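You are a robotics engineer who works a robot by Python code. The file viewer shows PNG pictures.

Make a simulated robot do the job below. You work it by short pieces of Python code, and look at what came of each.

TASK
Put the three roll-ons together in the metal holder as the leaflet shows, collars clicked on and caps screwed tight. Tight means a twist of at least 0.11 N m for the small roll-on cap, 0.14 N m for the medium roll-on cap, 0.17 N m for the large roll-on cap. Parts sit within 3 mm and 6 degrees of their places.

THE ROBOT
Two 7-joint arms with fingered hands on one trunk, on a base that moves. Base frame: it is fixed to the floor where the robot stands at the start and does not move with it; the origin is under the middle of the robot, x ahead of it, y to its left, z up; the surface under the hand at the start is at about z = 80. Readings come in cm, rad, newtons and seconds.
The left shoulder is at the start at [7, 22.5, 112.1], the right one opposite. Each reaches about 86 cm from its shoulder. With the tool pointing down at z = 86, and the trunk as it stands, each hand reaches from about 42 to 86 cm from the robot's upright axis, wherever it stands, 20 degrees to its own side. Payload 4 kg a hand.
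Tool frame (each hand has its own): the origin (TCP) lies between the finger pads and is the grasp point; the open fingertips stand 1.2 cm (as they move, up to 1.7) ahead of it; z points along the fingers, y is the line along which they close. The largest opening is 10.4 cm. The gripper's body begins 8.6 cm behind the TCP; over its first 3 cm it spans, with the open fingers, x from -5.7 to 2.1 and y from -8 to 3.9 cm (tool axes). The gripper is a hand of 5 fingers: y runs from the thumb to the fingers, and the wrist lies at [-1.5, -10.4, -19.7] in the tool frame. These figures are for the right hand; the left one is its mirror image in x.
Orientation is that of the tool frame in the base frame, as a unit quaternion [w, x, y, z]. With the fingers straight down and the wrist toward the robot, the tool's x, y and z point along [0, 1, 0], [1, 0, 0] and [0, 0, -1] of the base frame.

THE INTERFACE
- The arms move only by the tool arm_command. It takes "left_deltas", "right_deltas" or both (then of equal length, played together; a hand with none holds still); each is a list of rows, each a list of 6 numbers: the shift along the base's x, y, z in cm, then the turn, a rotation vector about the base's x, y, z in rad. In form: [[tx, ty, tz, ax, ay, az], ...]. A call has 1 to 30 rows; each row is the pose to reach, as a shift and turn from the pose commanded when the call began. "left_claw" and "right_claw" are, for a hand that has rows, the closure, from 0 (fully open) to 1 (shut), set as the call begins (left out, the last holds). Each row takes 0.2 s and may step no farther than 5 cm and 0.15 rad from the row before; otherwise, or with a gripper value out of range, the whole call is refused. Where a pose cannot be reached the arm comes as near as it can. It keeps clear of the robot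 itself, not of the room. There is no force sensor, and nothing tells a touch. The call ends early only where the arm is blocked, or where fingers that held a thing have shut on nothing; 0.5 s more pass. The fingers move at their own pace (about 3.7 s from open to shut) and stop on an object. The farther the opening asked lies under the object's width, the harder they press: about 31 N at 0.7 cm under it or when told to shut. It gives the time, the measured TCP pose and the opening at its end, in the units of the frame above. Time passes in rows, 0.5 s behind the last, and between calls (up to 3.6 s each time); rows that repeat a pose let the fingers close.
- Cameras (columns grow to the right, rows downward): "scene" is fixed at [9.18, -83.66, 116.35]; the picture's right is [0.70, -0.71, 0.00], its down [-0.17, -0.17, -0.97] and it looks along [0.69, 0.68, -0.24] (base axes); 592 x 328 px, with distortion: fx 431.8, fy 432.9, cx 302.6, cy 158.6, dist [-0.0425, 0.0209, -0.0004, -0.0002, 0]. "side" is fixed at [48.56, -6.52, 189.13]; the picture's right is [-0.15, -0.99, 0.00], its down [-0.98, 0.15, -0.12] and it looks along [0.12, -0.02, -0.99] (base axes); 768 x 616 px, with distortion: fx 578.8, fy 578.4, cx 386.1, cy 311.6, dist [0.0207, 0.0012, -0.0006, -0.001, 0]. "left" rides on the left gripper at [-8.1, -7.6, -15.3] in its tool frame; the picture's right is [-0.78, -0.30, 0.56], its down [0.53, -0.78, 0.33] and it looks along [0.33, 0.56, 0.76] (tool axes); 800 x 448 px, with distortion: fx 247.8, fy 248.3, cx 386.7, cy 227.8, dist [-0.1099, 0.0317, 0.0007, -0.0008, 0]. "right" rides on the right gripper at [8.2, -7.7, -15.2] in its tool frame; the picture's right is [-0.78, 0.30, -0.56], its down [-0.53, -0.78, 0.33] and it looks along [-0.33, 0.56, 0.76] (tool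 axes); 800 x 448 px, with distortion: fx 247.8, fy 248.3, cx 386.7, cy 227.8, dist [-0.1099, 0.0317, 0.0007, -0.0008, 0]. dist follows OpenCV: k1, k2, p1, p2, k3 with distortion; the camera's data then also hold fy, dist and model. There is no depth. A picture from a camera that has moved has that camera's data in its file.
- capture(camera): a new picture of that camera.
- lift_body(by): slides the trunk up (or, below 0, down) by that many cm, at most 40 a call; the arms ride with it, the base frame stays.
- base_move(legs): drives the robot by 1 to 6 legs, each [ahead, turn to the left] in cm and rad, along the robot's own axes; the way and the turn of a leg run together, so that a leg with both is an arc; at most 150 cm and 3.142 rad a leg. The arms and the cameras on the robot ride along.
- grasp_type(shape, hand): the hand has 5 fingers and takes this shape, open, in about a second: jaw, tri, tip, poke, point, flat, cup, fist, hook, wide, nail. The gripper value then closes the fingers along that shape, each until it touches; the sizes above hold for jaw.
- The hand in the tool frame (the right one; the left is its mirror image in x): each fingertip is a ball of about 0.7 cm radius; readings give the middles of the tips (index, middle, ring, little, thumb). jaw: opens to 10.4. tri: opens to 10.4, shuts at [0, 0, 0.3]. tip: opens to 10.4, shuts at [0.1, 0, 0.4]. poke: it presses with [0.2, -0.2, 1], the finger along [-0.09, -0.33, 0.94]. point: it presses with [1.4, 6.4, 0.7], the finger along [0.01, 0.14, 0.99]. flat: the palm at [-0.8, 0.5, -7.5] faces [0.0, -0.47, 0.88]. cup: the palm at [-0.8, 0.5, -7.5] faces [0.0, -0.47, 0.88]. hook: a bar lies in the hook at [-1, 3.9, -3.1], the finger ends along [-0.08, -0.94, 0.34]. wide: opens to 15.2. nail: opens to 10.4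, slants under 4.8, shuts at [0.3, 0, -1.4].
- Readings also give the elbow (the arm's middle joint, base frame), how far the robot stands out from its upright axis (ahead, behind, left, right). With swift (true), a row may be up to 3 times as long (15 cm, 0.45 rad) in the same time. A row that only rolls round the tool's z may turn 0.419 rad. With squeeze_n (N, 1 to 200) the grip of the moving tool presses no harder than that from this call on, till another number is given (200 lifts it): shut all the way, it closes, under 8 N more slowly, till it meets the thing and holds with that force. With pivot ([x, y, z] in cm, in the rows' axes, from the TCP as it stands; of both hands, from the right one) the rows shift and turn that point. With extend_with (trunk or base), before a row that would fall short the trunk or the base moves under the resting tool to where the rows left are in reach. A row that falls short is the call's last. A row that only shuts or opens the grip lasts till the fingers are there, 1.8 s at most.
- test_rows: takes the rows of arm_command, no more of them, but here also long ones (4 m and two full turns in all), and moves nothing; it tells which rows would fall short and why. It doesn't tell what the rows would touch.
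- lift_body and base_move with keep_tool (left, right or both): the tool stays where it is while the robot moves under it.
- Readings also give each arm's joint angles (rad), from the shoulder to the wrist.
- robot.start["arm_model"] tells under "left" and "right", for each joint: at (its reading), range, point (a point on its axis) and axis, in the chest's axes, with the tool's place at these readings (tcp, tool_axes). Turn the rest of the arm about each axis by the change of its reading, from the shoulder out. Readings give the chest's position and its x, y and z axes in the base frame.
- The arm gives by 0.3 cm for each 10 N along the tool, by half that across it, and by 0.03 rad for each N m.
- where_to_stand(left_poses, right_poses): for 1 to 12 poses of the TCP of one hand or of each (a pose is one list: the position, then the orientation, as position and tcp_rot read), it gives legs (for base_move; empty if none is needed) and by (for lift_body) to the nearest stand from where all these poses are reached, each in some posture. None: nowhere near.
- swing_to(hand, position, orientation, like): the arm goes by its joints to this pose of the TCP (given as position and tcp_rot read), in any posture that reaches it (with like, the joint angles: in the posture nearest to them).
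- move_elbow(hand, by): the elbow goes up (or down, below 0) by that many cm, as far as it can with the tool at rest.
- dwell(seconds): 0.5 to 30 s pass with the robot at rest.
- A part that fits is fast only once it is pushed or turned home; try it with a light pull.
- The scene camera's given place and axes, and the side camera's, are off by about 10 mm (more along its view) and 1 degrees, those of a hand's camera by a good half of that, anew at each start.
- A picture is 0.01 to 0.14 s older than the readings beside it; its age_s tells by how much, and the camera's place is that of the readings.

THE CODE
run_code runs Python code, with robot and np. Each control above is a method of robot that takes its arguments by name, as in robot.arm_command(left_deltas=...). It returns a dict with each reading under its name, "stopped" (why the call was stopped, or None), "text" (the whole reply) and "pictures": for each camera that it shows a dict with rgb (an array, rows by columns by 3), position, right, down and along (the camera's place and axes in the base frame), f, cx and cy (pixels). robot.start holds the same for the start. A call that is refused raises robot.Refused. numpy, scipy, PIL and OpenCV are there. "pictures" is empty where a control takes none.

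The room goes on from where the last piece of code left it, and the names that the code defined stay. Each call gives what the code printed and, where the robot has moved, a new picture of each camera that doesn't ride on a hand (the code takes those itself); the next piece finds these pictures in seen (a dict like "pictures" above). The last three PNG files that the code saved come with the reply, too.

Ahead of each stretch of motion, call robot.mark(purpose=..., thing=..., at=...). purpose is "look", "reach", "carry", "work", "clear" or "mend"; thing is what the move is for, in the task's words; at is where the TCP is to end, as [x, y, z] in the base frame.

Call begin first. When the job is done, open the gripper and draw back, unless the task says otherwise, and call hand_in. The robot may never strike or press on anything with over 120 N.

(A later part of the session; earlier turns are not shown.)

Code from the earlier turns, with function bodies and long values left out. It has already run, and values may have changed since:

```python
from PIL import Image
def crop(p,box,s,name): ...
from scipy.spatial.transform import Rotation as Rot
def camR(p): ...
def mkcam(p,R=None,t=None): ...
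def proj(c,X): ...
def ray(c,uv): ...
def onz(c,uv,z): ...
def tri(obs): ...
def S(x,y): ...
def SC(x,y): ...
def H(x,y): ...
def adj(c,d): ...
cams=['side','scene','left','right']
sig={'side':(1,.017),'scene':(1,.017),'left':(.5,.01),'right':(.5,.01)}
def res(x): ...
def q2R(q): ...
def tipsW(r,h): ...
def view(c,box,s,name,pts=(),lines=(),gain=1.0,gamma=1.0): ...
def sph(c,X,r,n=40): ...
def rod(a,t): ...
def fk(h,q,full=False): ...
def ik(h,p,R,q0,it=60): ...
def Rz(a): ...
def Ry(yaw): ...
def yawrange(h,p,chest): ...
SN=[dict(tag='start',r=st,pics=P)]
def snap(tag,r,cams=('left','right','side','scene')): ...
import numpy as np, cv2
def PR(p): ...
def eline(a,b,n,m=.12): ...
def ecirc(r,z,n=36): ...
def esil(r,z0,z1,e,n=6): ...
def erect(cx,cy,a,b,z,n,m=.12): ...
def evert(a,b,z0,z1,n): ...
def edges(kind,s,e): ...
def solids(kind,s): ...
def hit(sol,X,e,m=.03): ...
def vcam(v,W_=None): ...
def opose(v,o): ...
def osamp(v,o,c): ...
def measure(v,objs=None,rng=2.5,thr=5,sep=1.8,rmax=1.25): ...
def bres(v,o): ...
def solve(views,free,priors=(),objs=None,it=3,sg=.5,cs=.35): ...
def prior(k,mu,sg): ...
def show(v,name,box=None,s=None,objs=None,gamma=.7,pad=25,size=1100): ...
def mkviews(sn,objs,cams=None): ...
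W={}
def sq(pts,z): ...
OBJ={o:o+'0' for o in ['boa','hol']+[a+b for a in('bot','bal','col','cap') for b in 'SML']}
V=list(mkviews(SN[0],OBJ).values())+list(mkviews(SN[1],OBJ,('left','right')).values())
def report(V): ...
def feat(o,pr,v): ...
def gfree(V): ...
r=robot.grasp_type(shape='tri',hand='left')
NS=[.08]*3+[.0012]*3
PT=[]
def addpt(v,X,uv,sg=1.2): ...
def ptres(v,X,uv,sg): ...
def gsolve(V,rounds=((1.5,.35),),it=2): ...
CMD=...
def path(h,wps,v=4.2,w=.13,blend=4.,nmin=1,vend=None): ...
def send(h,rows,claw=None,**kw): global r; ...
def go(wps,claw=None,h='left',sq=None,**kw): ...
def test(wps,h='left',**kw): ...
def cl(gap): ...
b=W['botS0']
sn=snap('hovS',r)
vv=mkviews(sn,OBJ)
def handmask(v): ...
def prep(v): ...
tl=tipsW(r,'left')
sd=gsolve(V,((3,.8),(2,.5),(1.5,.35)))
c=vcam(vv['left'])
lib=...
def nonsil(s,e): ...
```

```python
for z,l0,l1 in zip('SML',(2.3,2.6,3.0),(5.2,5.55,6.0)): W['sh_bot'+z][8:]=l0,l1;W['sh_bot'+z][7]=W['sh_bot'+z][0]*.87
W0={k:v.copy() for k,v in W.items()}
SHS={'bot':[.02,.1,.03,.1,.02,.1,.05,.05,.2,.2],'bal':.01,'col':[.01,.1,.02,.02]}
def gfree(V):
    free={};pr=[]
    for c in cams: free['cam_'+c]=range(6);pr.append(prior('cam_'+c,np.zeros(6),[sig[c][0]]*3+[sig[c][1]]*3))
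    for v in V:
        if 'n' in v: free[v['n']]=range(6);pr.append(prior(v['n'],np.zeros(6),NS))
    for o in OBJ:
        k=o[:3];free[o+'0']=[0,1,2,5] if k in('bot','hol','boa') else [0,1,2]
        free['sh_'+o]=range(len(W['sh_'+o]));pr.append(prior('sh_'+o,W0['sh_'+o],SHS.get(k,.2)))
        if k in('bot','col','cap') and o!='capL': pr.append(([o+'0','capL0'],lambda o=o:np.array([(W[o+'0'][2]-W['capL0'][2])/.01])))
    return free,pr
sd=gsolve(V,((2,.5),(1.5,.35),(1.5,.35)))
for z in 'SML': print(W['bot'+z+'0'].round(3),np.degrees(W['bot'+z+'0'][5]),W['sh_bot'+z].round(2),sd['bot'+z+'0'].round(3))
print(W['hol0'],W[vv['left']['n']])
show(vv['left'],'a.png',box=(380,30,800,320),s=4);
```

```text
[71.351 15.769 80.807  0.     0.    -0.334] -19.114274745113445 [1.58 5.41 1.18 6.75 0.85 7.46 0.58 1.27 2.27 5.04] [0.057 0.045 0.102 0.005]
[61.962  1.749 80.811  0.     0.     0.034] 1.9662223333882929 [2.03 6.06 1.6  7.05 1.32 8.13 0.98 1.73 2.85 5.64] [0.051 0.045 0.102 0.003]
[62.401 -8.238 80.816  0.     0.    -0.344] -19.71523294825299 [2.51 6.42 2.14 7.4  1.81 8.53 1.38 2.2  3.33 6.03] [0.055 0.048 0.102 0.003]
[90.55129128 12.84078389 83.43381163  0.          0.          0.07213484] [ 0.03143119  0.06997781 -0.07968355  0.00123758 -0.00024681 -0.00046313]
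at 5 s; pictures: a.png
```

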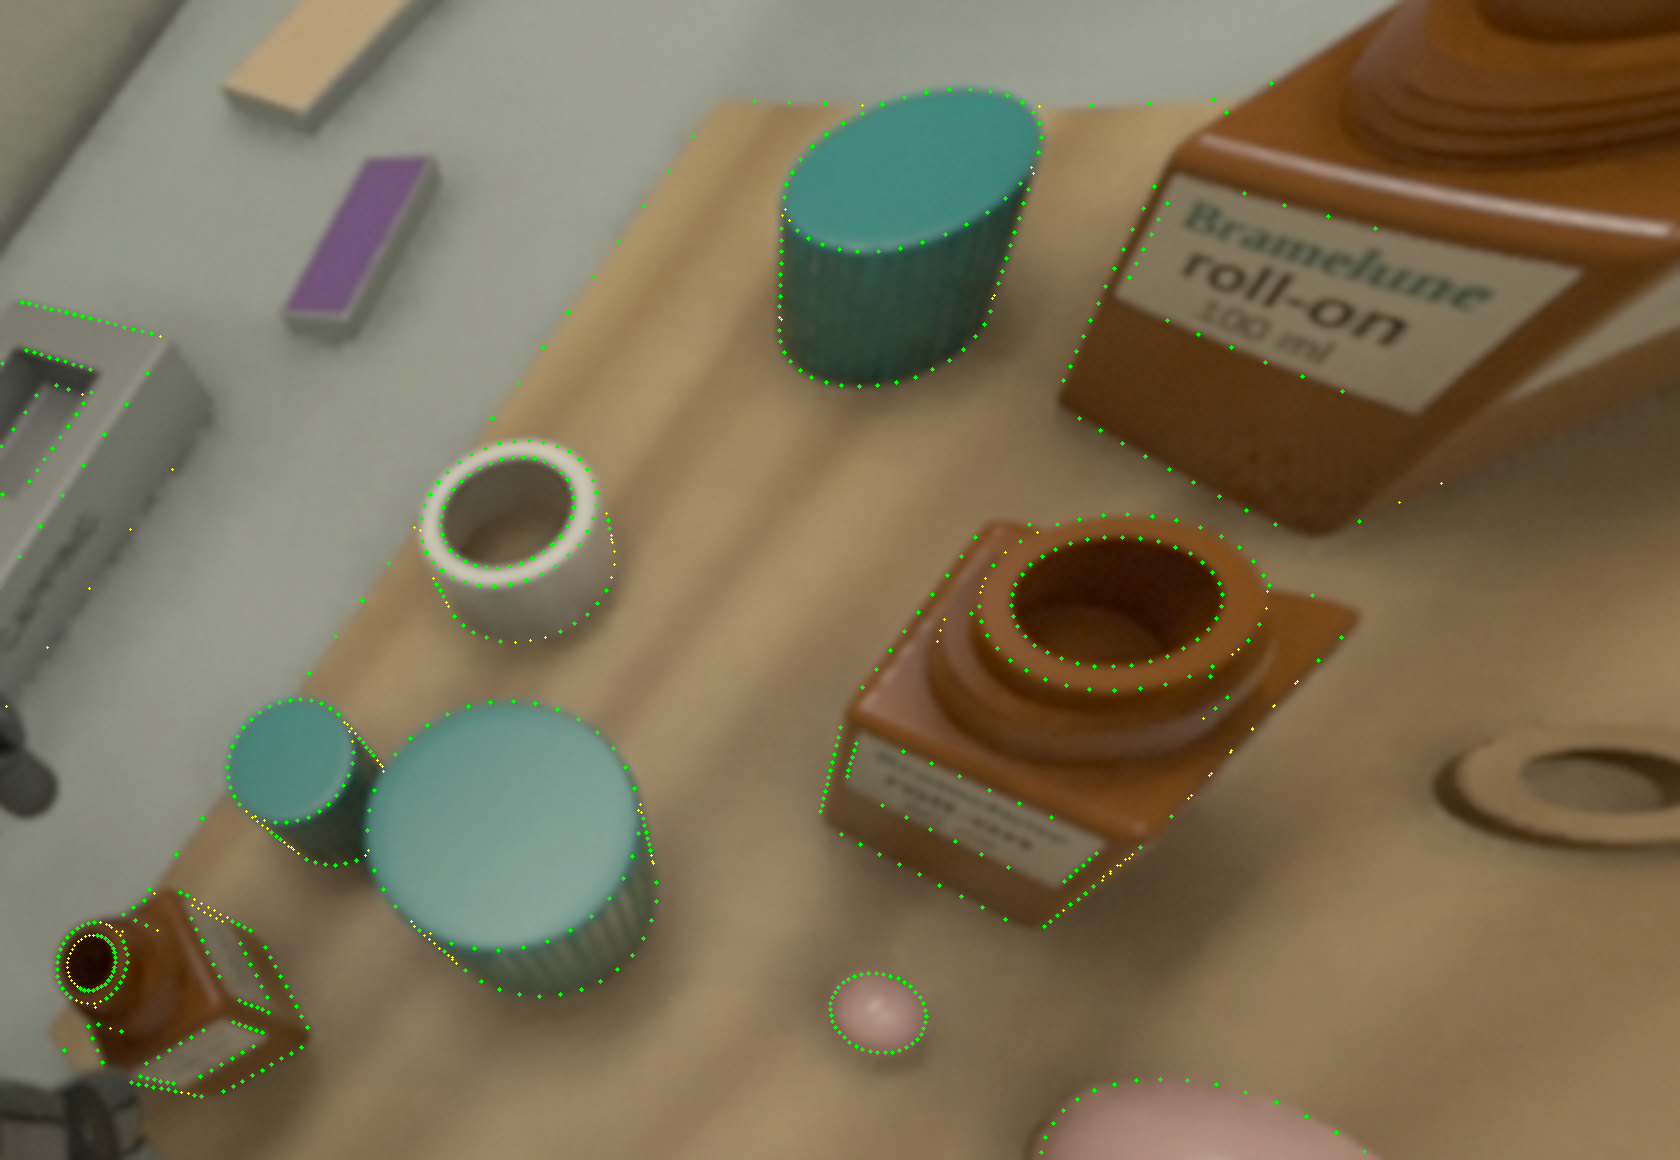

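```python
def act(v):
    d=W[v['n']];return v['tcp']+d[:3],Rot.from_rotvec(d[3:]).as_matrix()@q2R(v['r'][v['cam']+'_tcp_rot'])
def sync(v):
    p,R=act(v);CMD[v['cam']]=[p,R]
def hold(n,claw,sq=None,h='left'): return send(h,np.zeros((n,6)),claw,**({'squeeze_n':sq} if sq else {}))
sync(vv['left']);b=W['botS0']
go([([b[0],b[1],85.5],Ry(-19.1))],claw=cl(4.4),v=3)
hold(1,1,sq=12)
sn=snap('gripS',r);CUR=dict(OBJ)
def locate(sn,held=None,cams_=('left',),rngs=((4,1.5),(2.5,.6),(1.5,.35)),ex=()):
    vv=mkviews(sn,CUR)
    for v in vv.values(): prep(v)
    for cn in cams_:
        v=vv[cn];objs=[o for o in v['objs'] if o!=held and o not in ex]
        for rng,cs in rngs:
            measure(v,objs,rng=rng,rmax=1.6,sep=1.5);solve([v],{v['n']:range(6)},[prior(v['n'],np.zeros(6),NS)],objs,it=2,cs=cs)
        rr=np.concatenate([bres(v,o) for o in v['M']]);print(cn,'n',W[v['n']].round(4),len(rr),np.median(np.abs(rr)).round(2),'act',act(v)[0].round(2))
    return vv
def fitobj(vs,o,key,init,sg,ix=range(6),rngs=((3,1.),(2,.5),(1.5,.35)),sep=1.5):
    W[key]=np.array(init,float).copy();CUR[o]=key
    for v in vs: v['objs'][o]=key
    for rng,cs in rngs:
        for v in vs: measure(v,[o],rng=rng if v['cam']=='left' else min(rng,1.5),rmax=1.6,sep=sep)
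        sd=solve(vs,{key:ix},[prior(key,init,sg)],[o],it=2,cs=cs)
    print(o,W[key][:3].round(2),'deg',np.degrees(W[key][3:]).round(1),'sd',sd[key].round(3),[(v['cam'],len(bres(v,o)),float(np.median(np.abs(bres(v,o))).round(2))) for v in vs if o in v['M']])
    return W[key]
def multi(vs,objs,name,size=700,pad=25,gamma=.6):
    ims=[show(v,None,objs=objs,size=size,pad=pad if v['cam']=='left' else pad*.6,gamma=gamma) for v in vs];h=max(i.shape[0] for i in ims)
    Image.fromarray(np.hstack([np.pad(i,((0,h-i.shape[0]),(0,4),(0,0))) for i in ims])).save(name)
vv=locate(sn,'botS')
vs=[vv['left'],vv['side'],vv['scene']]
fitobj(vs,'botS','botS1',W['botS0'],[.2,.2,.05,.05,.05,.05]);multi(vs,['botS'],'a.png',size=600)
```

```text
t 6.8 n 5 pos [71.42 15.68 85.45] err [ 0.07 -0.09 -0.05] [ 0.0039 -0.0021 -0.0004] gap 4.26 tips [[-0.89, 2.91, 0.39], [0.87, 2.9, 0.44], [0.03, -3.04, 0.28]] q [0.62, 1.134, -0.742, 2.286, 0.796, -1.285, 0.806] chest z 111.97
t 8.3 n 1 pos [71.39 15.69 85.41] err [ 0.04 -0.08 -0.09] [ 0.0039 -0.0021 -0.0004] gap 2.67 tips [[-0.9, 2.07, 0.41], [0.93, 2.07, 0.38], [-0.07, -2.22, 0.31]] q [0.618, 1.136, -0.742, 2.288, 0.794, -1.283, 0.806] chest z 111.97
left n [-0.0329  0.0536 -0.1318  0.0013  0.0005  0.0005] 652 0.25 act [71.36 15.74 85.28]
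botS [71.42 15.8  80.83] deg [  0.9   0.3 -20.3] sd [0.036 0.017 0.037 0.004 0.007 0.008] [('left', 61, 0.22), ('side', 51, 0.15), ('scene', 3, 0.05)]
at 8 s; pictures: scene, side, a.png
```

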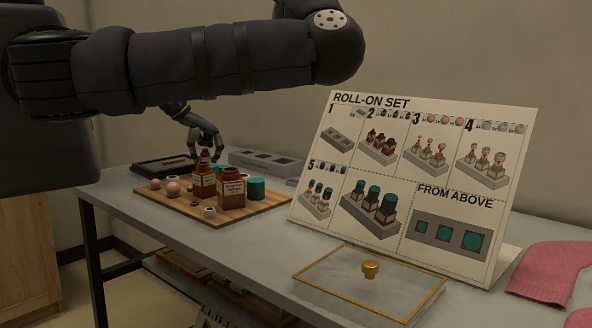

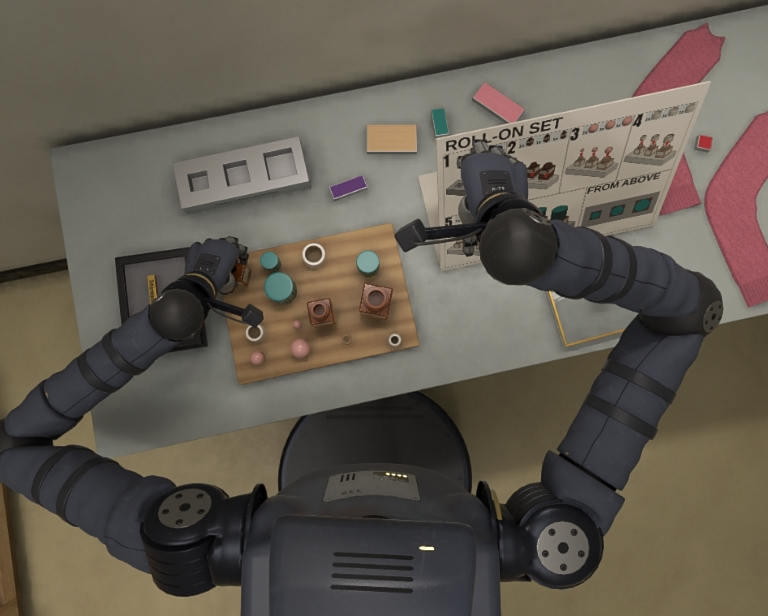

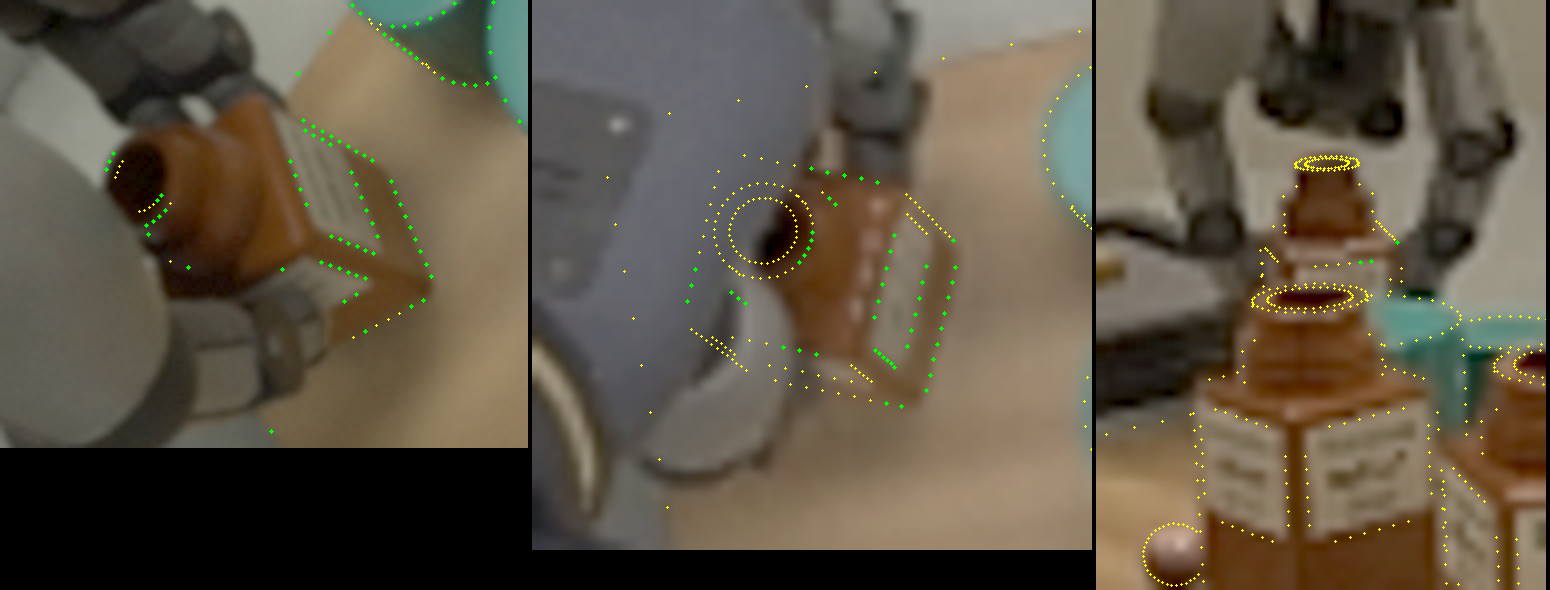

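```python
def pocket(z):
    h=W['hol0'];s=W['sh_hol'];return h[:3]+PR(h)@np.array([0,s[4+'SML'.index(z)],0])
def inhand(v,pose):
    p,R=act(v);return R.T@(pose[:3]-p),R.T@PR(pose)
def tcpfor(G,pos,Ro):
    R=Ro@G[1].T;return np.array(pos)-R@G[0],R
def posefrom(G,p,R):
    return np.r_[p+R@G[0],Rot.from_matrix(R@G[1]).as_euler('XYZ')]
UP=np.array([0,0,1.])
G=inhand(vv['left'],(W['botS1']+W['botS0'])/2)
p,R=tcpfor(G,pocket('S')+.7*UP,Rz(W['hol0'][5]))
robot.mark(purpose='carry',thing='small roll-on bottle',at=(p-2.9*UP).round(1).tolist())
go([(CMD['left'][0]+5.5*UP,None),(p+2*UP,R),(p,R)],blend=2.5,v=3.8)
sn=snap('ovS',r);W['botS2']=posefrom(G,*CMD['left']);CUR['botS']='botS2'
vv=locate(sn,'botS');vs=[vv['left'],vv['side'],vv['scene']]
pre=posefrom(G,*act(vv['left']));print('pred',pre[:3].round(2),np.degrees(pre[3:]).round(1),'pocket',pocket('S'))
fitobj(vs,'botS','botS2',pre,[.2,.2,.1,.05,.05,.05]);multi(vs,['botS'],'a.png',size=600)
show(vv['left'],'b.png',box=(250,0,800,448),s=3);
```

```text
t 10.8 n 10 pos [90.1  20.77 88.82] err [0.16 0.01 0.22] [ 0.0048 -0.0021  0.0033] gap 2.79 tips [[-0.79, 2.04, 0.43], [0.97, 1.97, 0.28], [-0.07, -2.22, 0.31]] q [0.953, 0.82, -0.771, 1.625, 0.7, -1.421, 0.764] chest z 111.97
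left n [-0.1148 -0.2628 -0.0638  0.     -0.0005  0.0008] 175 0.41 act [89.99 20.51 88.76]
pred [90.03 20.55 84.29] [ 0.3 -0.2  4.4] pocket [89.97711398 20.78675051 83.43381163]
botS [90.05 20.79 84.25] deg [ 0.8 -0.6  4.8] sd [0.026 0.027 0.044 0.006 0.005 0.009] [('left', 62, 0.33), ('side', 42, 0.63), ('scene', 33, 0.2)]
at 11 s; pictures: scene, side, a.png, b.png
```

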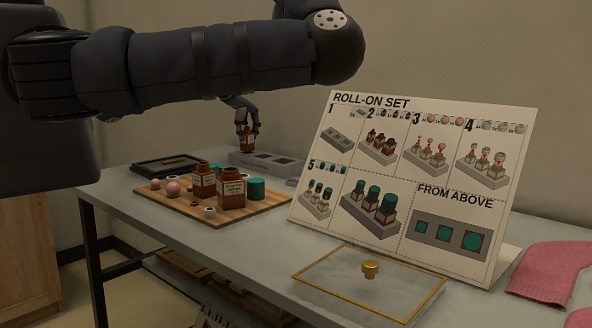

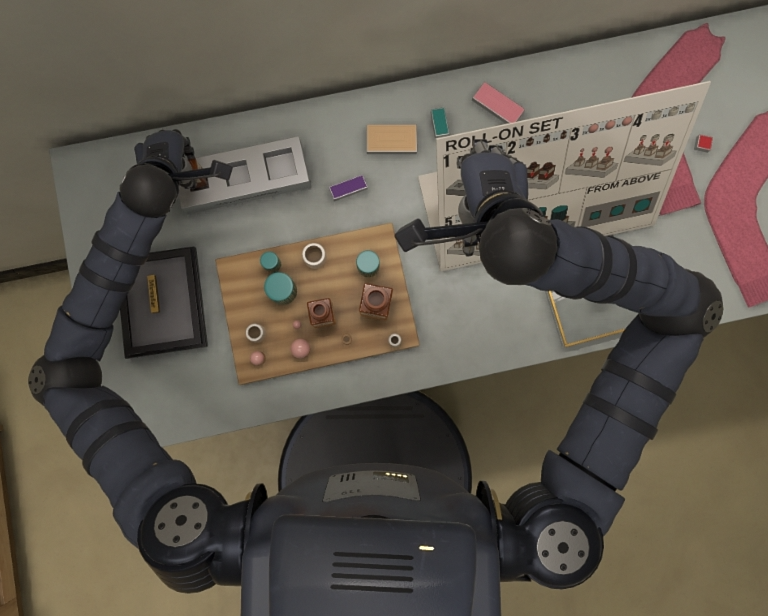

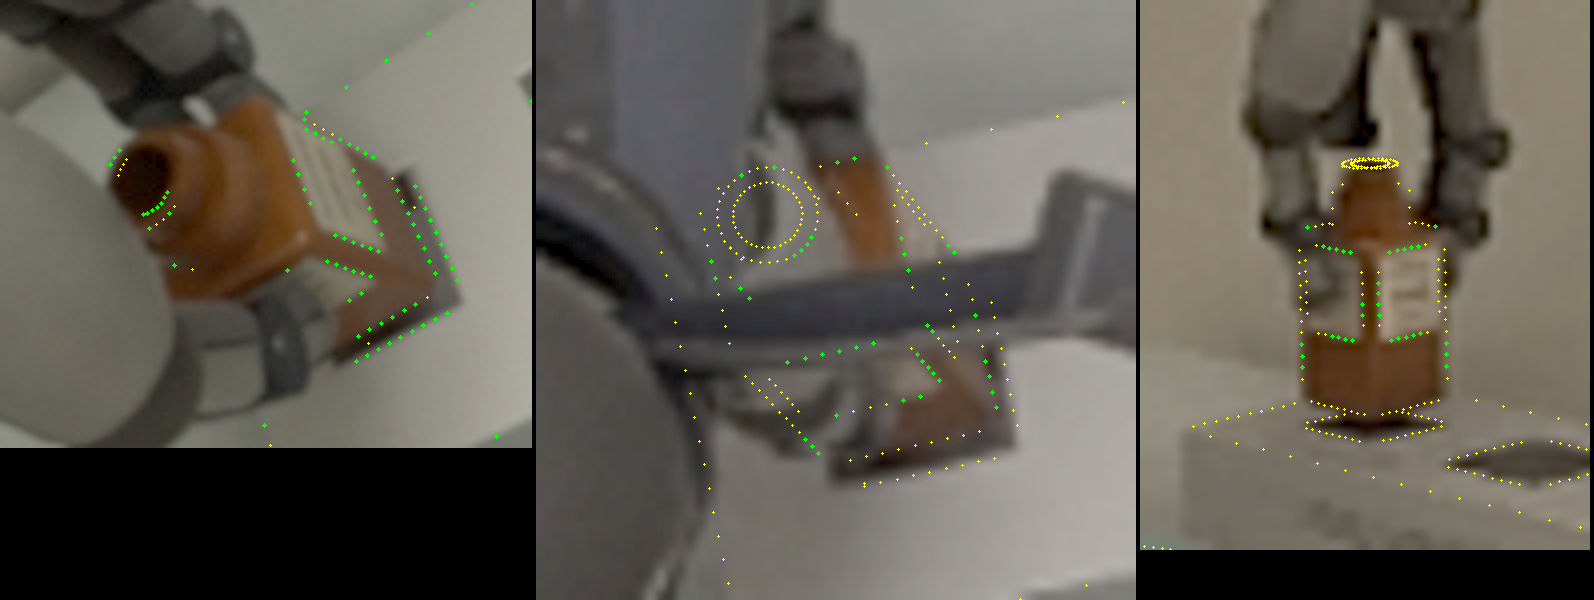

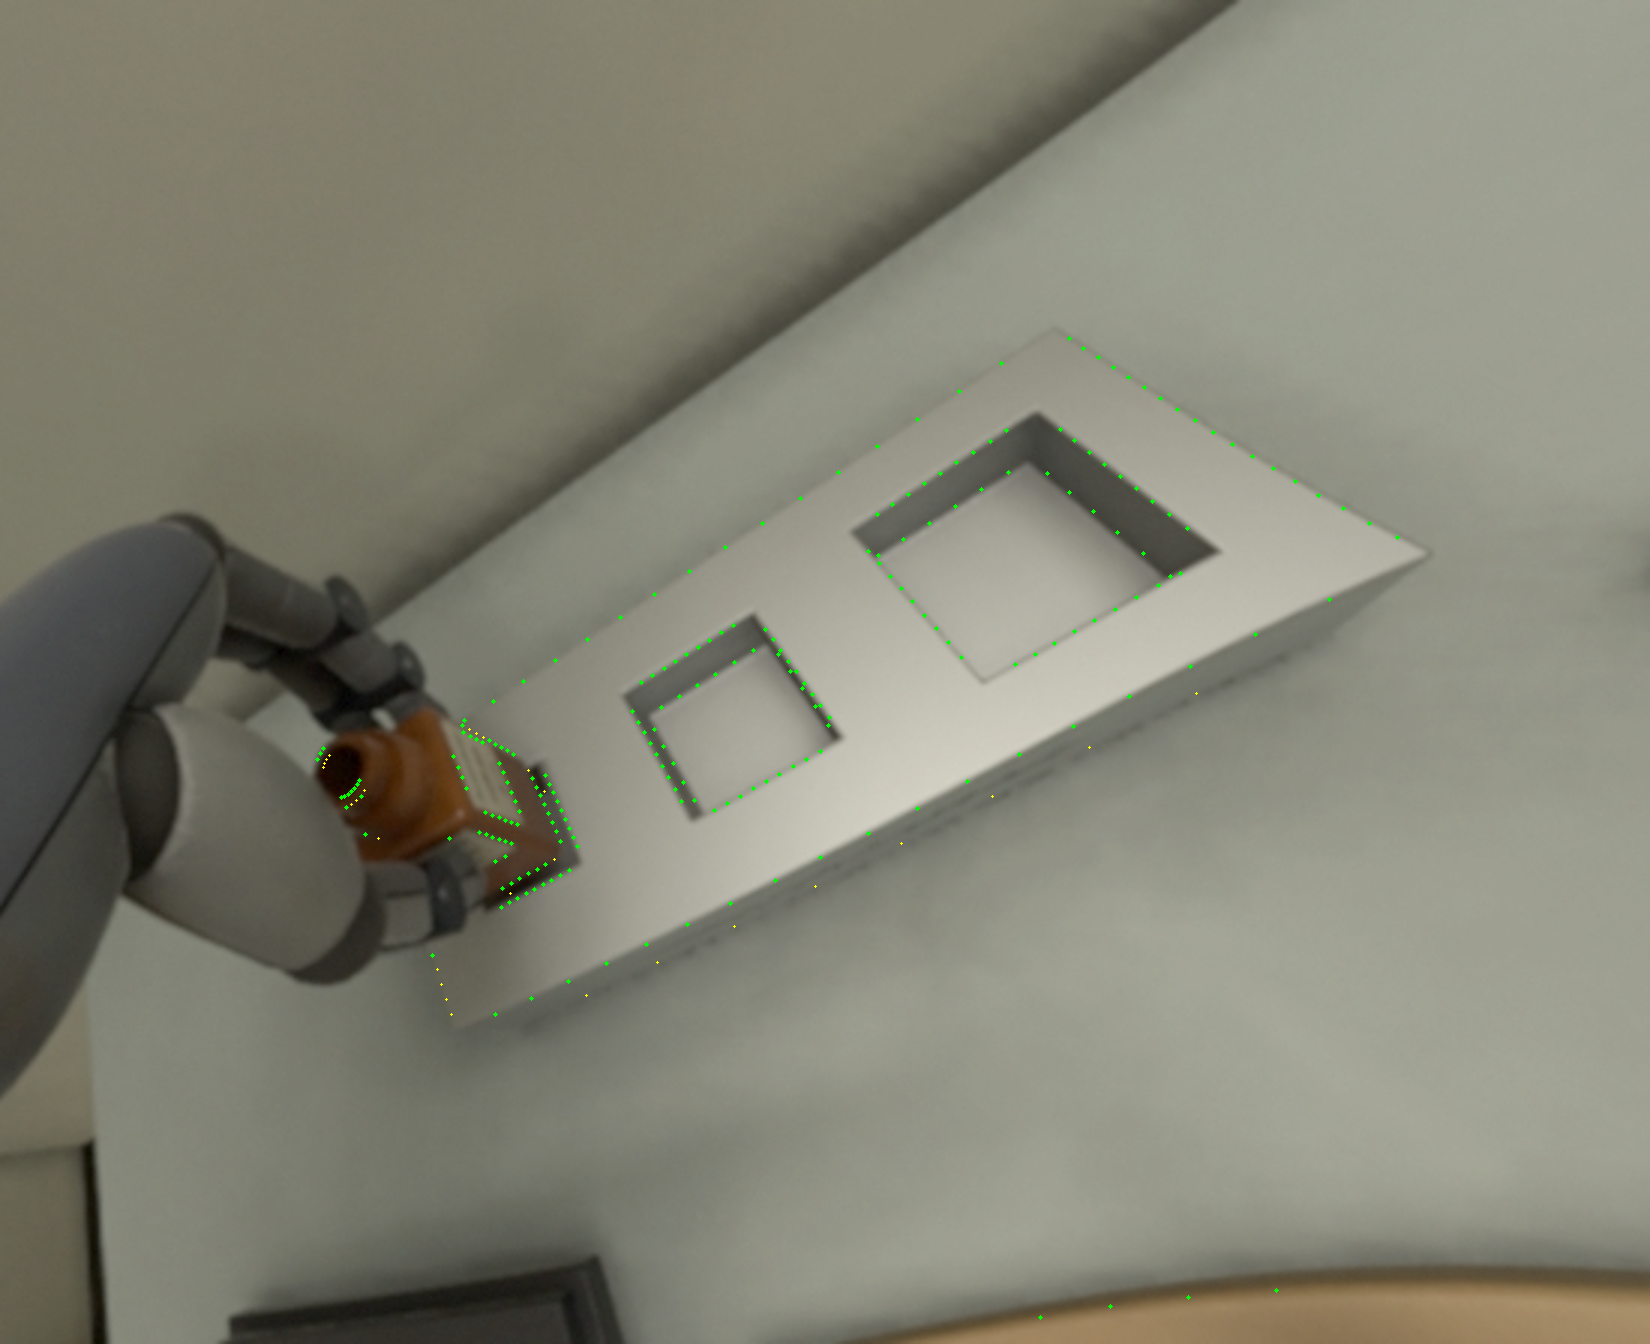

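```python
def prep(v):
    v['skip']={'hol':[4,5,6,7]}
    if v['cam']=='left':
        v['mask']=handmask(v);e=(vcam(v)['t']-W['boa0'][:3])@PR(W['boa0']);s=W['sh_boa']
        v['skip']['boa']=[i for i,f in enumerate([e[1]<-s[1],e[0]>s[0],e[1]>s[1],e[0]<-s[0]]) if f]
    return v
for v in V:
    if v['cam']=='left': prep(v)
def addV(v,drop):
    v2=dict(v);v2['M']={};v2['skip']=dict(prep(v)['skip'])
    for o in drop: v2['skip'][o]=list(range(60))
    V.append(v2)
addV(SN[-2]['v']['left'],['botS']);addV(vv['left'],['botS'])
sd=gsolve(V,((2,.5),(1.5,.35)))
print(W['cam_left'],W['hol0'],W['sh_hol'],W['capL0'])
for v in V:
    if 'n' in v: print(v['tag'],v['cam'],W[v['n']].round(4))
vs=[vv['left'],vv['scene']]
pre=posefrom(G,*act(vv['left']));print('pred',pre[:3].round(2),np.degrees(pre[3:]).round(1),'pocket',pocket('S'))
fitobj(vs,'botS','botS2',pre,[.2,.2,.1,.05,.05,.05]);multi(vs,['botS'],'a.png',size=800)
Image.fromarray(np.hstack([view(vcam(x['v']['left']),(340,210,460,320),7,None,gamma=.6) for x in SN[-2:]])).save('b.png')
```

```text
[-0.38534234  0.3682811  -0.18040433 -0.00370725 -0.0126347   0.01327632] [90.53836942 12.90117382 83.4836491   0.          0.          0.07245379] [ 4.47100298 11.97151432  3.58904181  2.21486371  7.96990658  0.78958368 -7.41753898  1.73213122  2.18513187  2.68738462] [67.63473299  8.50039147 80.84983448  0.          0.          0.        ]
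start left [-0.1159 -0.0463  0.1756 -0.0008 -0.0003  0.001 ]
start right [ 0.1453  0.1477  0.058   0.0009 -0.0006  0.0004]
base left [ 0.0694 -0.0871  0.0246  0.     -0.0012 -0.0006]
base right [ 0.0171 -0.0764 -0.0469 -0.0008 -0.     -0.0005]
tri left [-0.0043 -0.0236  0.0452 -0.0004  0.0006 -0.0006]
tri right [ 0.0333  0.0469 -0.0457  0.0001  0.0008 -0.0002]
hovS left [ 0.0483  0.1159 -0.054   0.0008 -0.0002 -0.0007]
gripS left [-0.0117  0.1049 -0.1055  0.0009  0.0004  0.0002]
ovS left [-0.0937 -0.1934 -0.0224 -0.0001 -0.0005  0.0005]
pred [90.05 20.62 84.34] [ 0.3 -0.1  4.3] pocket [89.96142453 20.85017033 83.4836491 ]
botS [90.02 20.83 84.32] deg [ 0.9 -0.7  4.9] sd [0.026 0.033 0.045 0.007 0.005 0.009] [('left', 59, 0.31), ('scene', 33, 0.22)]
at 11 s; pictures: a.png, b.png
```

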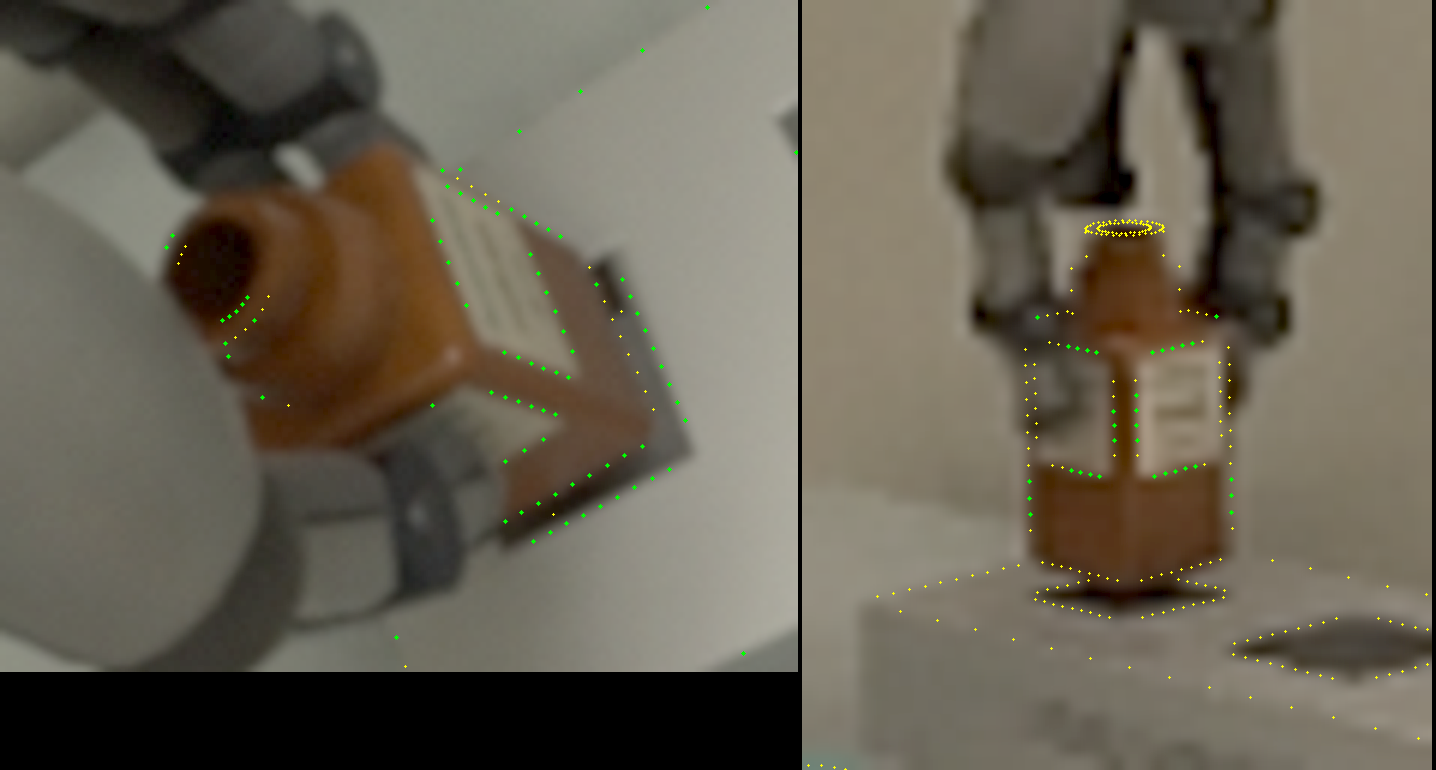

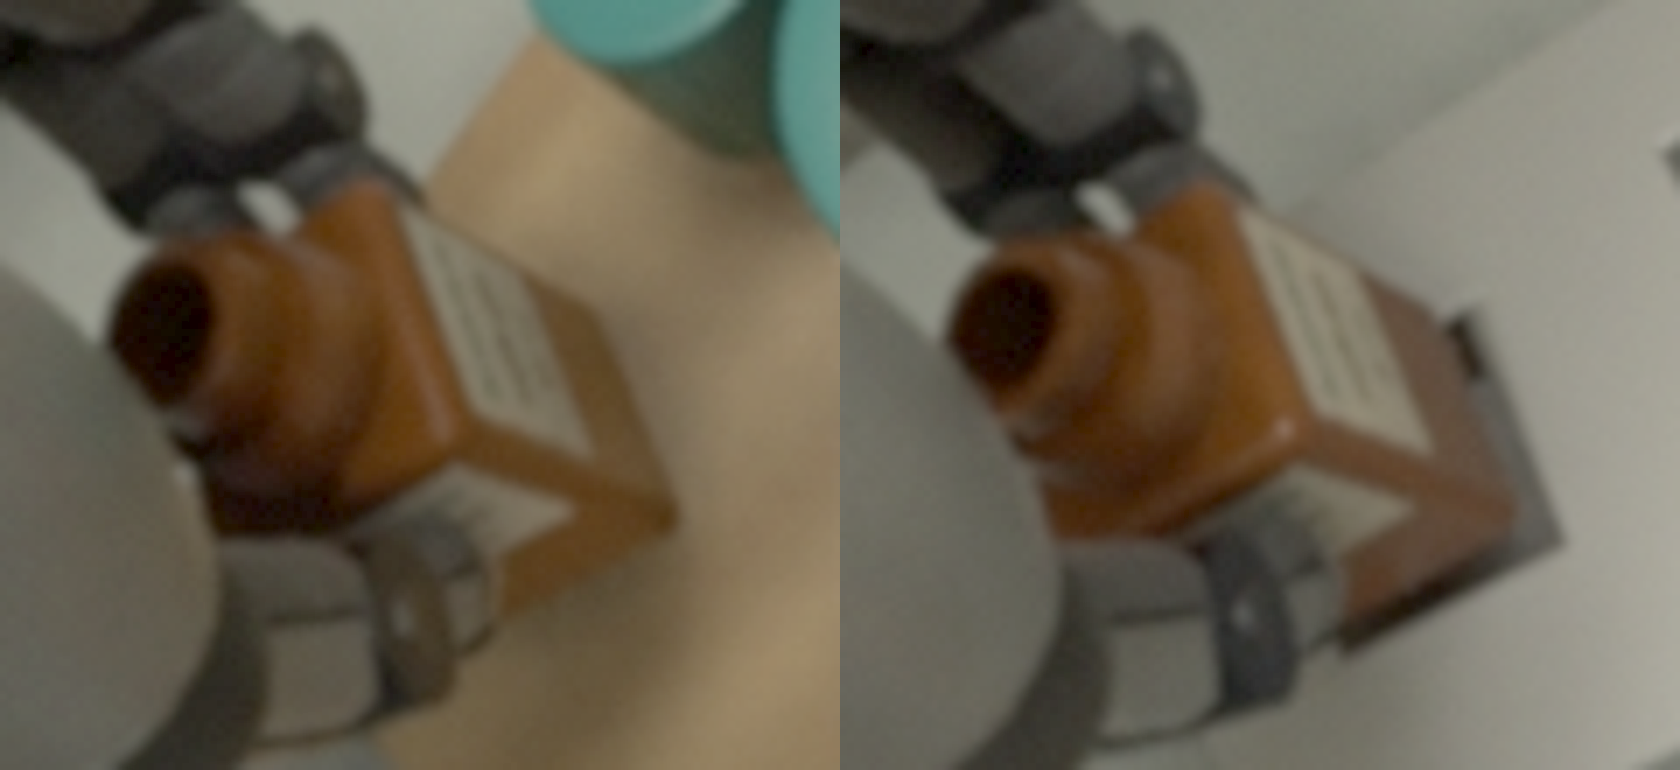

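```python
for x in SN:
    p=x['pics']['left'];R=q2R(x['r']['left_tcp_rot']);print(x['tag'],(R.T@(p['position']-x['r']['left_position'])).round(2),Rot.from_matrix(R.T@camR(p)).as_rotvec().round(4),p['age_s'])
for i in range(3):
    x=robot.capture(camera='left');print(x['text'],x['taken'],x['pictures']['left']['position'],x['pictures']['left']['along'])
for x in SN:
    rr=x['r'];p,R=fk('left',rr['left_joint angles']);A=np.array(rr['chest axes']).T;print(x['tag'],(A@p+rr['chest position']).round(2),rr['left_position'],rr['chest position'],rr['chest axes'][2],act(x['v']['left'])[0].round(2))
```

```text
start [ -8.23  -7.65 -15.31] [-0.671  -0.6702 -2.5053] 0.046
base [ -8.17  -7.81 -15.28] [-0.6711 -0.6707 -2.508 ] 0.031
tri [ -8.19  -7.75 -15.27] [-0.6747 -0.6712 -2.5067] 0.028
hovS [ -8.27  -7.7  -15.28] [-0.6749 -0.6729 -2.508 ] 0.019
gripS [ -8.16  -7.67 -15.48] [-0.6713 -0.6746 -2.5081] 0.04
ovS [ -8.11  -7.77 -15.28] [-0.6728 -0.6714 -2.5062] 0.03
taken  [ 82.95  11.95 104.01] [ 0.5301  0.3835 -0.7563]
taken  [ 82.95  11.95 104.01] [ 0.5301  0.3835 -0.7563]
taken  [ 82.95  11.95 104.01] [ 0.5301  0.3835 -0.7563]
start [ 52.7   30.93 113.23] [52.76, 30.81, 113.1] [0.03, 0.13, 112.05] [0.0002, 0.0001, 1.0] [ 52.64  30.76 113.28]
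base [ 79.18  20.89 113.16] [79.21, 21.0, 113.14] [22.49, -1.72, 112.03] [0.0015, -0.0002, 1.0] [ 79.28  20.91 113.16]
tri [ 78.94  20.88 113.2 ] [79.07, 20.94, 113.2] [22.28, -1.77, 112.01] [0.0002, 0.0, 1.0] [ 79.07  20.92 113.25]
hovS [71.19 15.61 90.51] [71.23, 15.79, 90.57] [22.27, -1.76, 111.97] [0.0001, 0.0001, 1.0] [71.28 15.91 90.52]
gripS [71.34 15.54 85.48] [71.39, 15.69, 85.41] [22.28, -1.76, 111.97] [0.0002, 0.0, 1.0] [71.38 15.79 85.3 ]
ovS [89.92 20.66 88.7 ] [90.1, 20.77, 88.82] [22.29, -1.77, 111.97] [0.0003, 0.0, 1.0] [90.01 20.58 88.8 ]
at 11 s; pictures: none, as the robot has not moved
```

```python
MT={'left':(np.array([-8.18,-7.71,-15.29]),Rot.from_rotvec([-.6727,-.6718,-2.507]).as_matrix())}
MT['right']=(np.array([8.18,-7.71,-15.29]),Rot.from_matrix([q2R(x['r']['right_tcp_rot']).T@camR(x['pics']['right']) for x in SN]).mean().as_matrix())
def act(v):
    d=W[v['n']];Rn=Rot.from_rotvec(d[3:]).as_matrix();tm,Rm=MT[v['cam']];R=Rn@v['c0']['R']@Rm.T
    return Rn@(v['c0']['t']-v['tcp'])+v['tcp']+d[:3]-R@tm,R
_mk=mkviews
def mkviews(sn,objs,cams=None):
    out=_mk(sn,objs,cams)
    for h in('left','right'):
        if h in out:
            c=out[h]['c0'];R=q2R(sn['r'][h+'_tcp_rot']);c['t']=(c['t']+sn['r'][h+'_position']+R@MT[h][0])/2;c['R']=Rot.from_matrix([c['R'],R@MT[h][1]]).mean().as_matrix()
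    return out
sync(vv['left']);est=W['botS2'].copy();est[3:]=(est[3:]+pre[3:])/2;est[1]-=.03
G=inhand(vv['left'],est)
p,R=tcpfor(G,pocket('S'),Rz(W['hol0'][5]))
def rows_to(wps,h='left'):
    p0,R0=CMD[h];return [np.r_[np.array(p)-p0,Rot.from_matrix(R@R0.T).as_rotvec()] for p,R in wps]
send('left',rows_to([(p+dz*UP,R) for dz in(.5,.15,-.3,-1.,-1.7,-2.1,-2.22)]))
sn=snap('inS',r);W['botS3']=posefrom(G,*CMD['left']);CUR['botS']='botS3'
vv=locate(sn,'botS');vs=[vv['left'],vv['scene']]
pre=posefrom(G,*act(vv['left']));print('pred',pre[:3].round(2),np.degrees(pre[3:]).round(1),'pocket',pocket('S'))
fitobj(vs,'botS','botS3',pre,[.2,.2,.1,.05,.05,.05]);multi(vs,['botS'],'a.png',size=600)
```

```text
t 12.6 n 7 pos [90.   20.74 85.74] err [ 0.09 -0.    0.01] [ 0.0038 -0.0015 -0.0028] gap 2.77 tips [[-0.79, 2.04, 0.43], [0.97, 1.97, 0.28], [-0.07, -2.22, 0.31]] q [0.901, 0.815, -0.777, 1.604, 0.681, -1.356, 0.764] chest z 111.97
left n [-0.0684 -0.1137  0.0598  0.0001 -0.0003  0.0004] 153 0.35 act [89.94 20.65 85.82]
pred [89.99 20.77 81.35] [ 0.2 -0.   4.1] pocket [89.96142453 20.85017033 83.4836491 ]
botS [89.92 20.57 81.27] deg [-2.4  0.7  3.6] sd [0.069 0.043 0.052 0.01  0.011 0.013] [('left', 45, 0.39), ('scene', 24, 0.26)]
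at 13 s; pictures: scene, side, a.png
```

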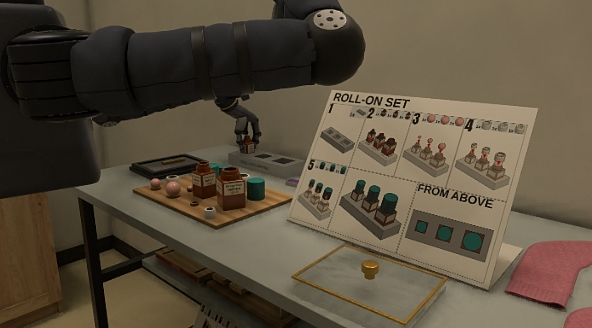

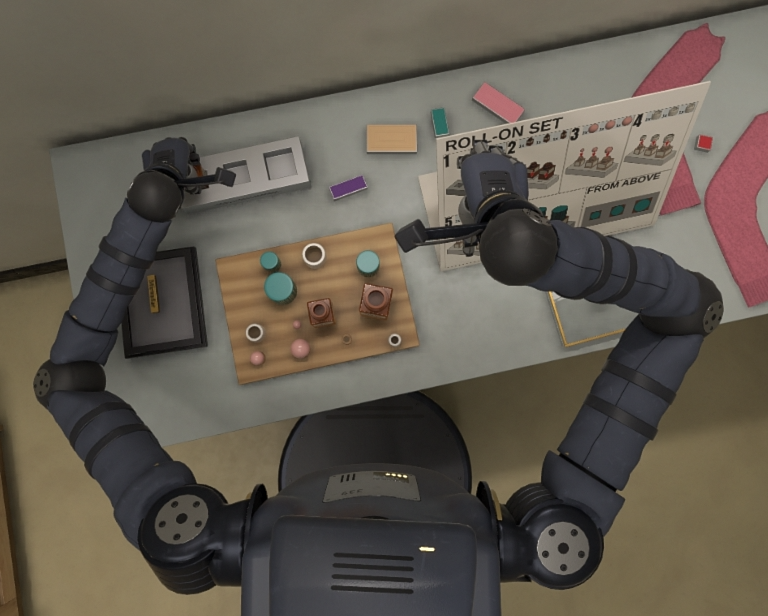

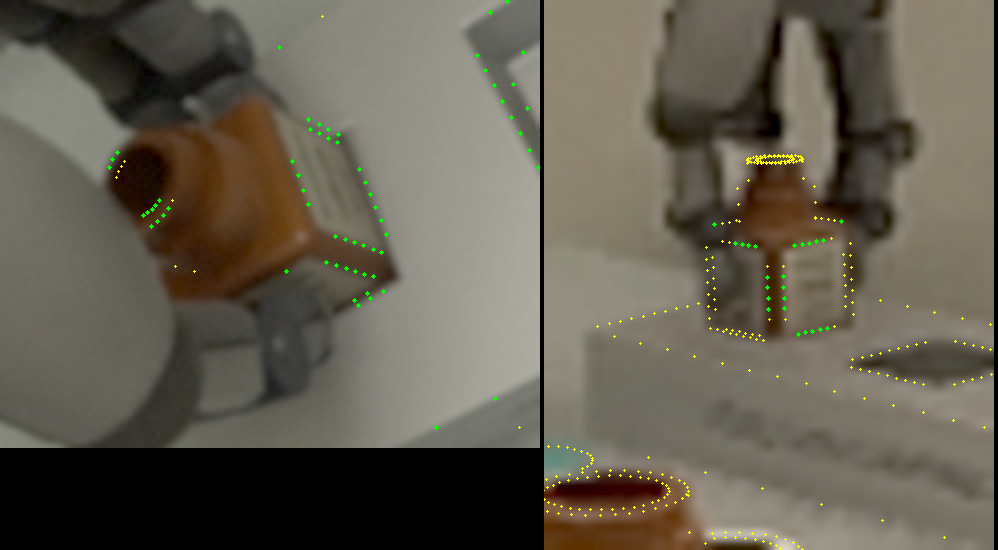

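```python
RAW={h:[CMD[h][0].copy(),CMD[h][1].copy()] for h in CMD}
_send=send
def send(h,rows,claw=None,**kw):
    d=np.array(rows[-1]);out=_send(h,rows,claw,**kw)
    RAW[h]=[RAW[h][0]+d[:3],Rot.from_rotvec(d[3:]).as_matrix()@RAW[h][1]];return out
ERR=[]
_loc=locate
def locate(*a,**k):
    vv=_loc(*a,**k);p,R=act(vv['left']);ERR.append((p,p-RAW['left'][0],Rot.from_matrix(R@RAW['left'][1].T).as_rotvec()));print('  act-raw',ERR[-1][1].round(2),ERR[-1][2].round(4));return vv
def aimfor(p):
    w=np.array([1/(4+np.linalg.norm(e[0]-p))**3 for e in ERR]);w/=w.sum()
    CMD['left']=[RAW['left'][0]+w@np.array([e[1] for e in ERR]),Rot.from_rotvec(w@np.array([e[2] for e in ERR])).as_matrix()@RAW['left'][1]]
p,R=act(vv['left']);ERR.append((p,p-RAW['left'][0],Rot.from_matrix(R@RAW['left'][1].T).as_rotvec()))
robot.mark(purpose='clear',thing='small roll-on bottle',at=[90,20.7,91.5])
hold(1,cl(5.8))
b=W['botM0'];print(b)
gp=np.array([b[0],b[1]-.1,86.35]);Rg=Ry(np.degrees(b[5]))
wp=[(CMD['left'][0]+6.3*UP,None),(gp+6*UP,Rg),(gp,Rg)]
test(wp,blend=2)
print((path('left',wp,blend=2)[:,:3]+CMD['left'][0]).round(1))
```

```text
t 14.3 n 1 pos [90.04 20.69 85.78] err [ 0.13 -0.05  0.05] [ 0.0038 -0.0015 -0.0028] gap 5.8 tips [[-0.85, 3.66, 0.37], [0.74, 3.56, 0.4], [-0.01, -3.69, 0.34]] q [0.899, 0.815, -0.778, 1.604, 0.679, -1.354, 0.766] chest z 111.97
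[61.97367755  1.76919613 80.85280667  0.          0.          0.03636678]
every row is in reach
left fingertips at the last pose, as now bent (base frame): [[65.6, 0.9, 85.8], [65.6, 2.6, 85.8], [61.2, 4.2, 91.8], [61.2, 5.4, 92.5], [58.3, 1.6, 85.9]]
[[89.9 20.7 86.9]
 [89.9 20.7 89.3]
 [88.6 19.8 92. ]
 [85.3 17.6 92.1]
 [82.  15.3 92.1]
 [78.7 13.1 92.2]
 [75.4 10.9 92.2]
 [72.1  8.6 92.2]
 [68.9  6.4 92.3]
 [65.6  4.1 92.3]
 [62.4  2.  91.8]
 [62.   1.7 89. ]
 [62.   1.7 87.1]
 [62.   1.7 86.4]]
at 14 s; pictures: scene, side
```

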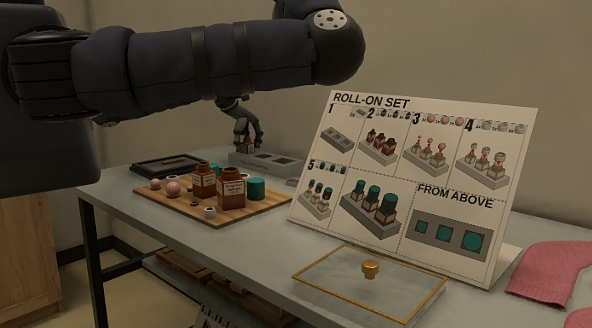

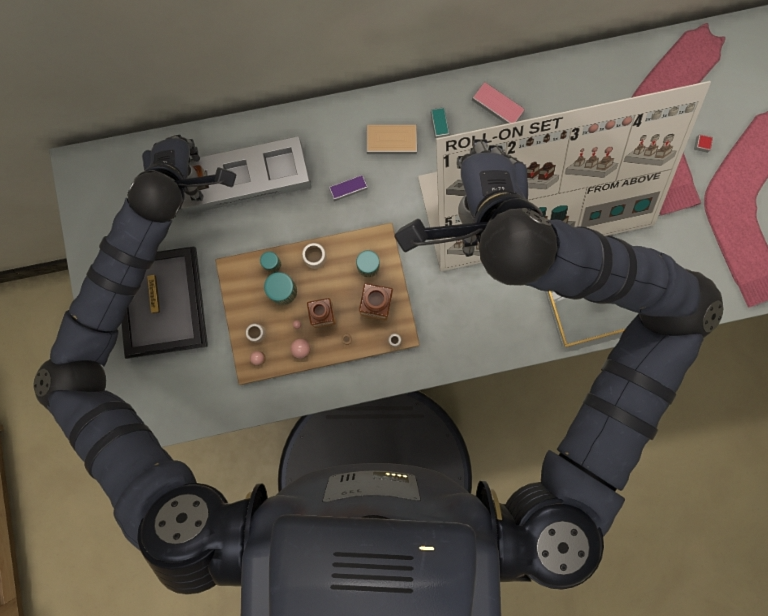

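```python
robot.mark(purpose='reach',thing='medium roll-on bottle',at=gp.round(1).tolist())
go(wp,blend=2)
W['botS3']=np.r_[pocket('S')-2.21*UP,0,0,W['hol0'][5]]
sn=snap('atM',r);vv=locate(sn,'botM');vs=[vv['left'],vv['scene']]
fitobj(vs,'botM','botM1',W['botM0'],[.2,.2,.02,.002,.002,.05]);multi(vs,['botM'],'a.png',size=600)
```

```text
t 17.6 n 14 pos [61.96  1.74 86.2 ] err [-0.01  0.07 -0.15] [-0.0015  0.0042 -0.0024] gap 5.8 tips [[-0.85, 3.66, 0.37], [0.77, 3.55, 0.27], [-0.01, -3.69, 0.34]] q [1.365, 0.592, -1.635, 2.435, 0.73, -1.848, 1.939] chest z 112.02
left n [-0.0453 -0.1362  0.0771 -0.0003 -0.0002  0.0005] 710 0.23 act [61.99  1.61 86.21]
  act-raw [ 0.02 -0.06 -0.14] [-0.0025  0.0031 -0.0025]
botM [61.97  1.77 80.87] deg [0.  0.  2.3] sd [0.018 0.013 0.016 0.002 0.002 0.006] [('left', 92, 0.23), ('scene', 52, 0.18)]
at 18 s; pictures: scene, side, a.png
```

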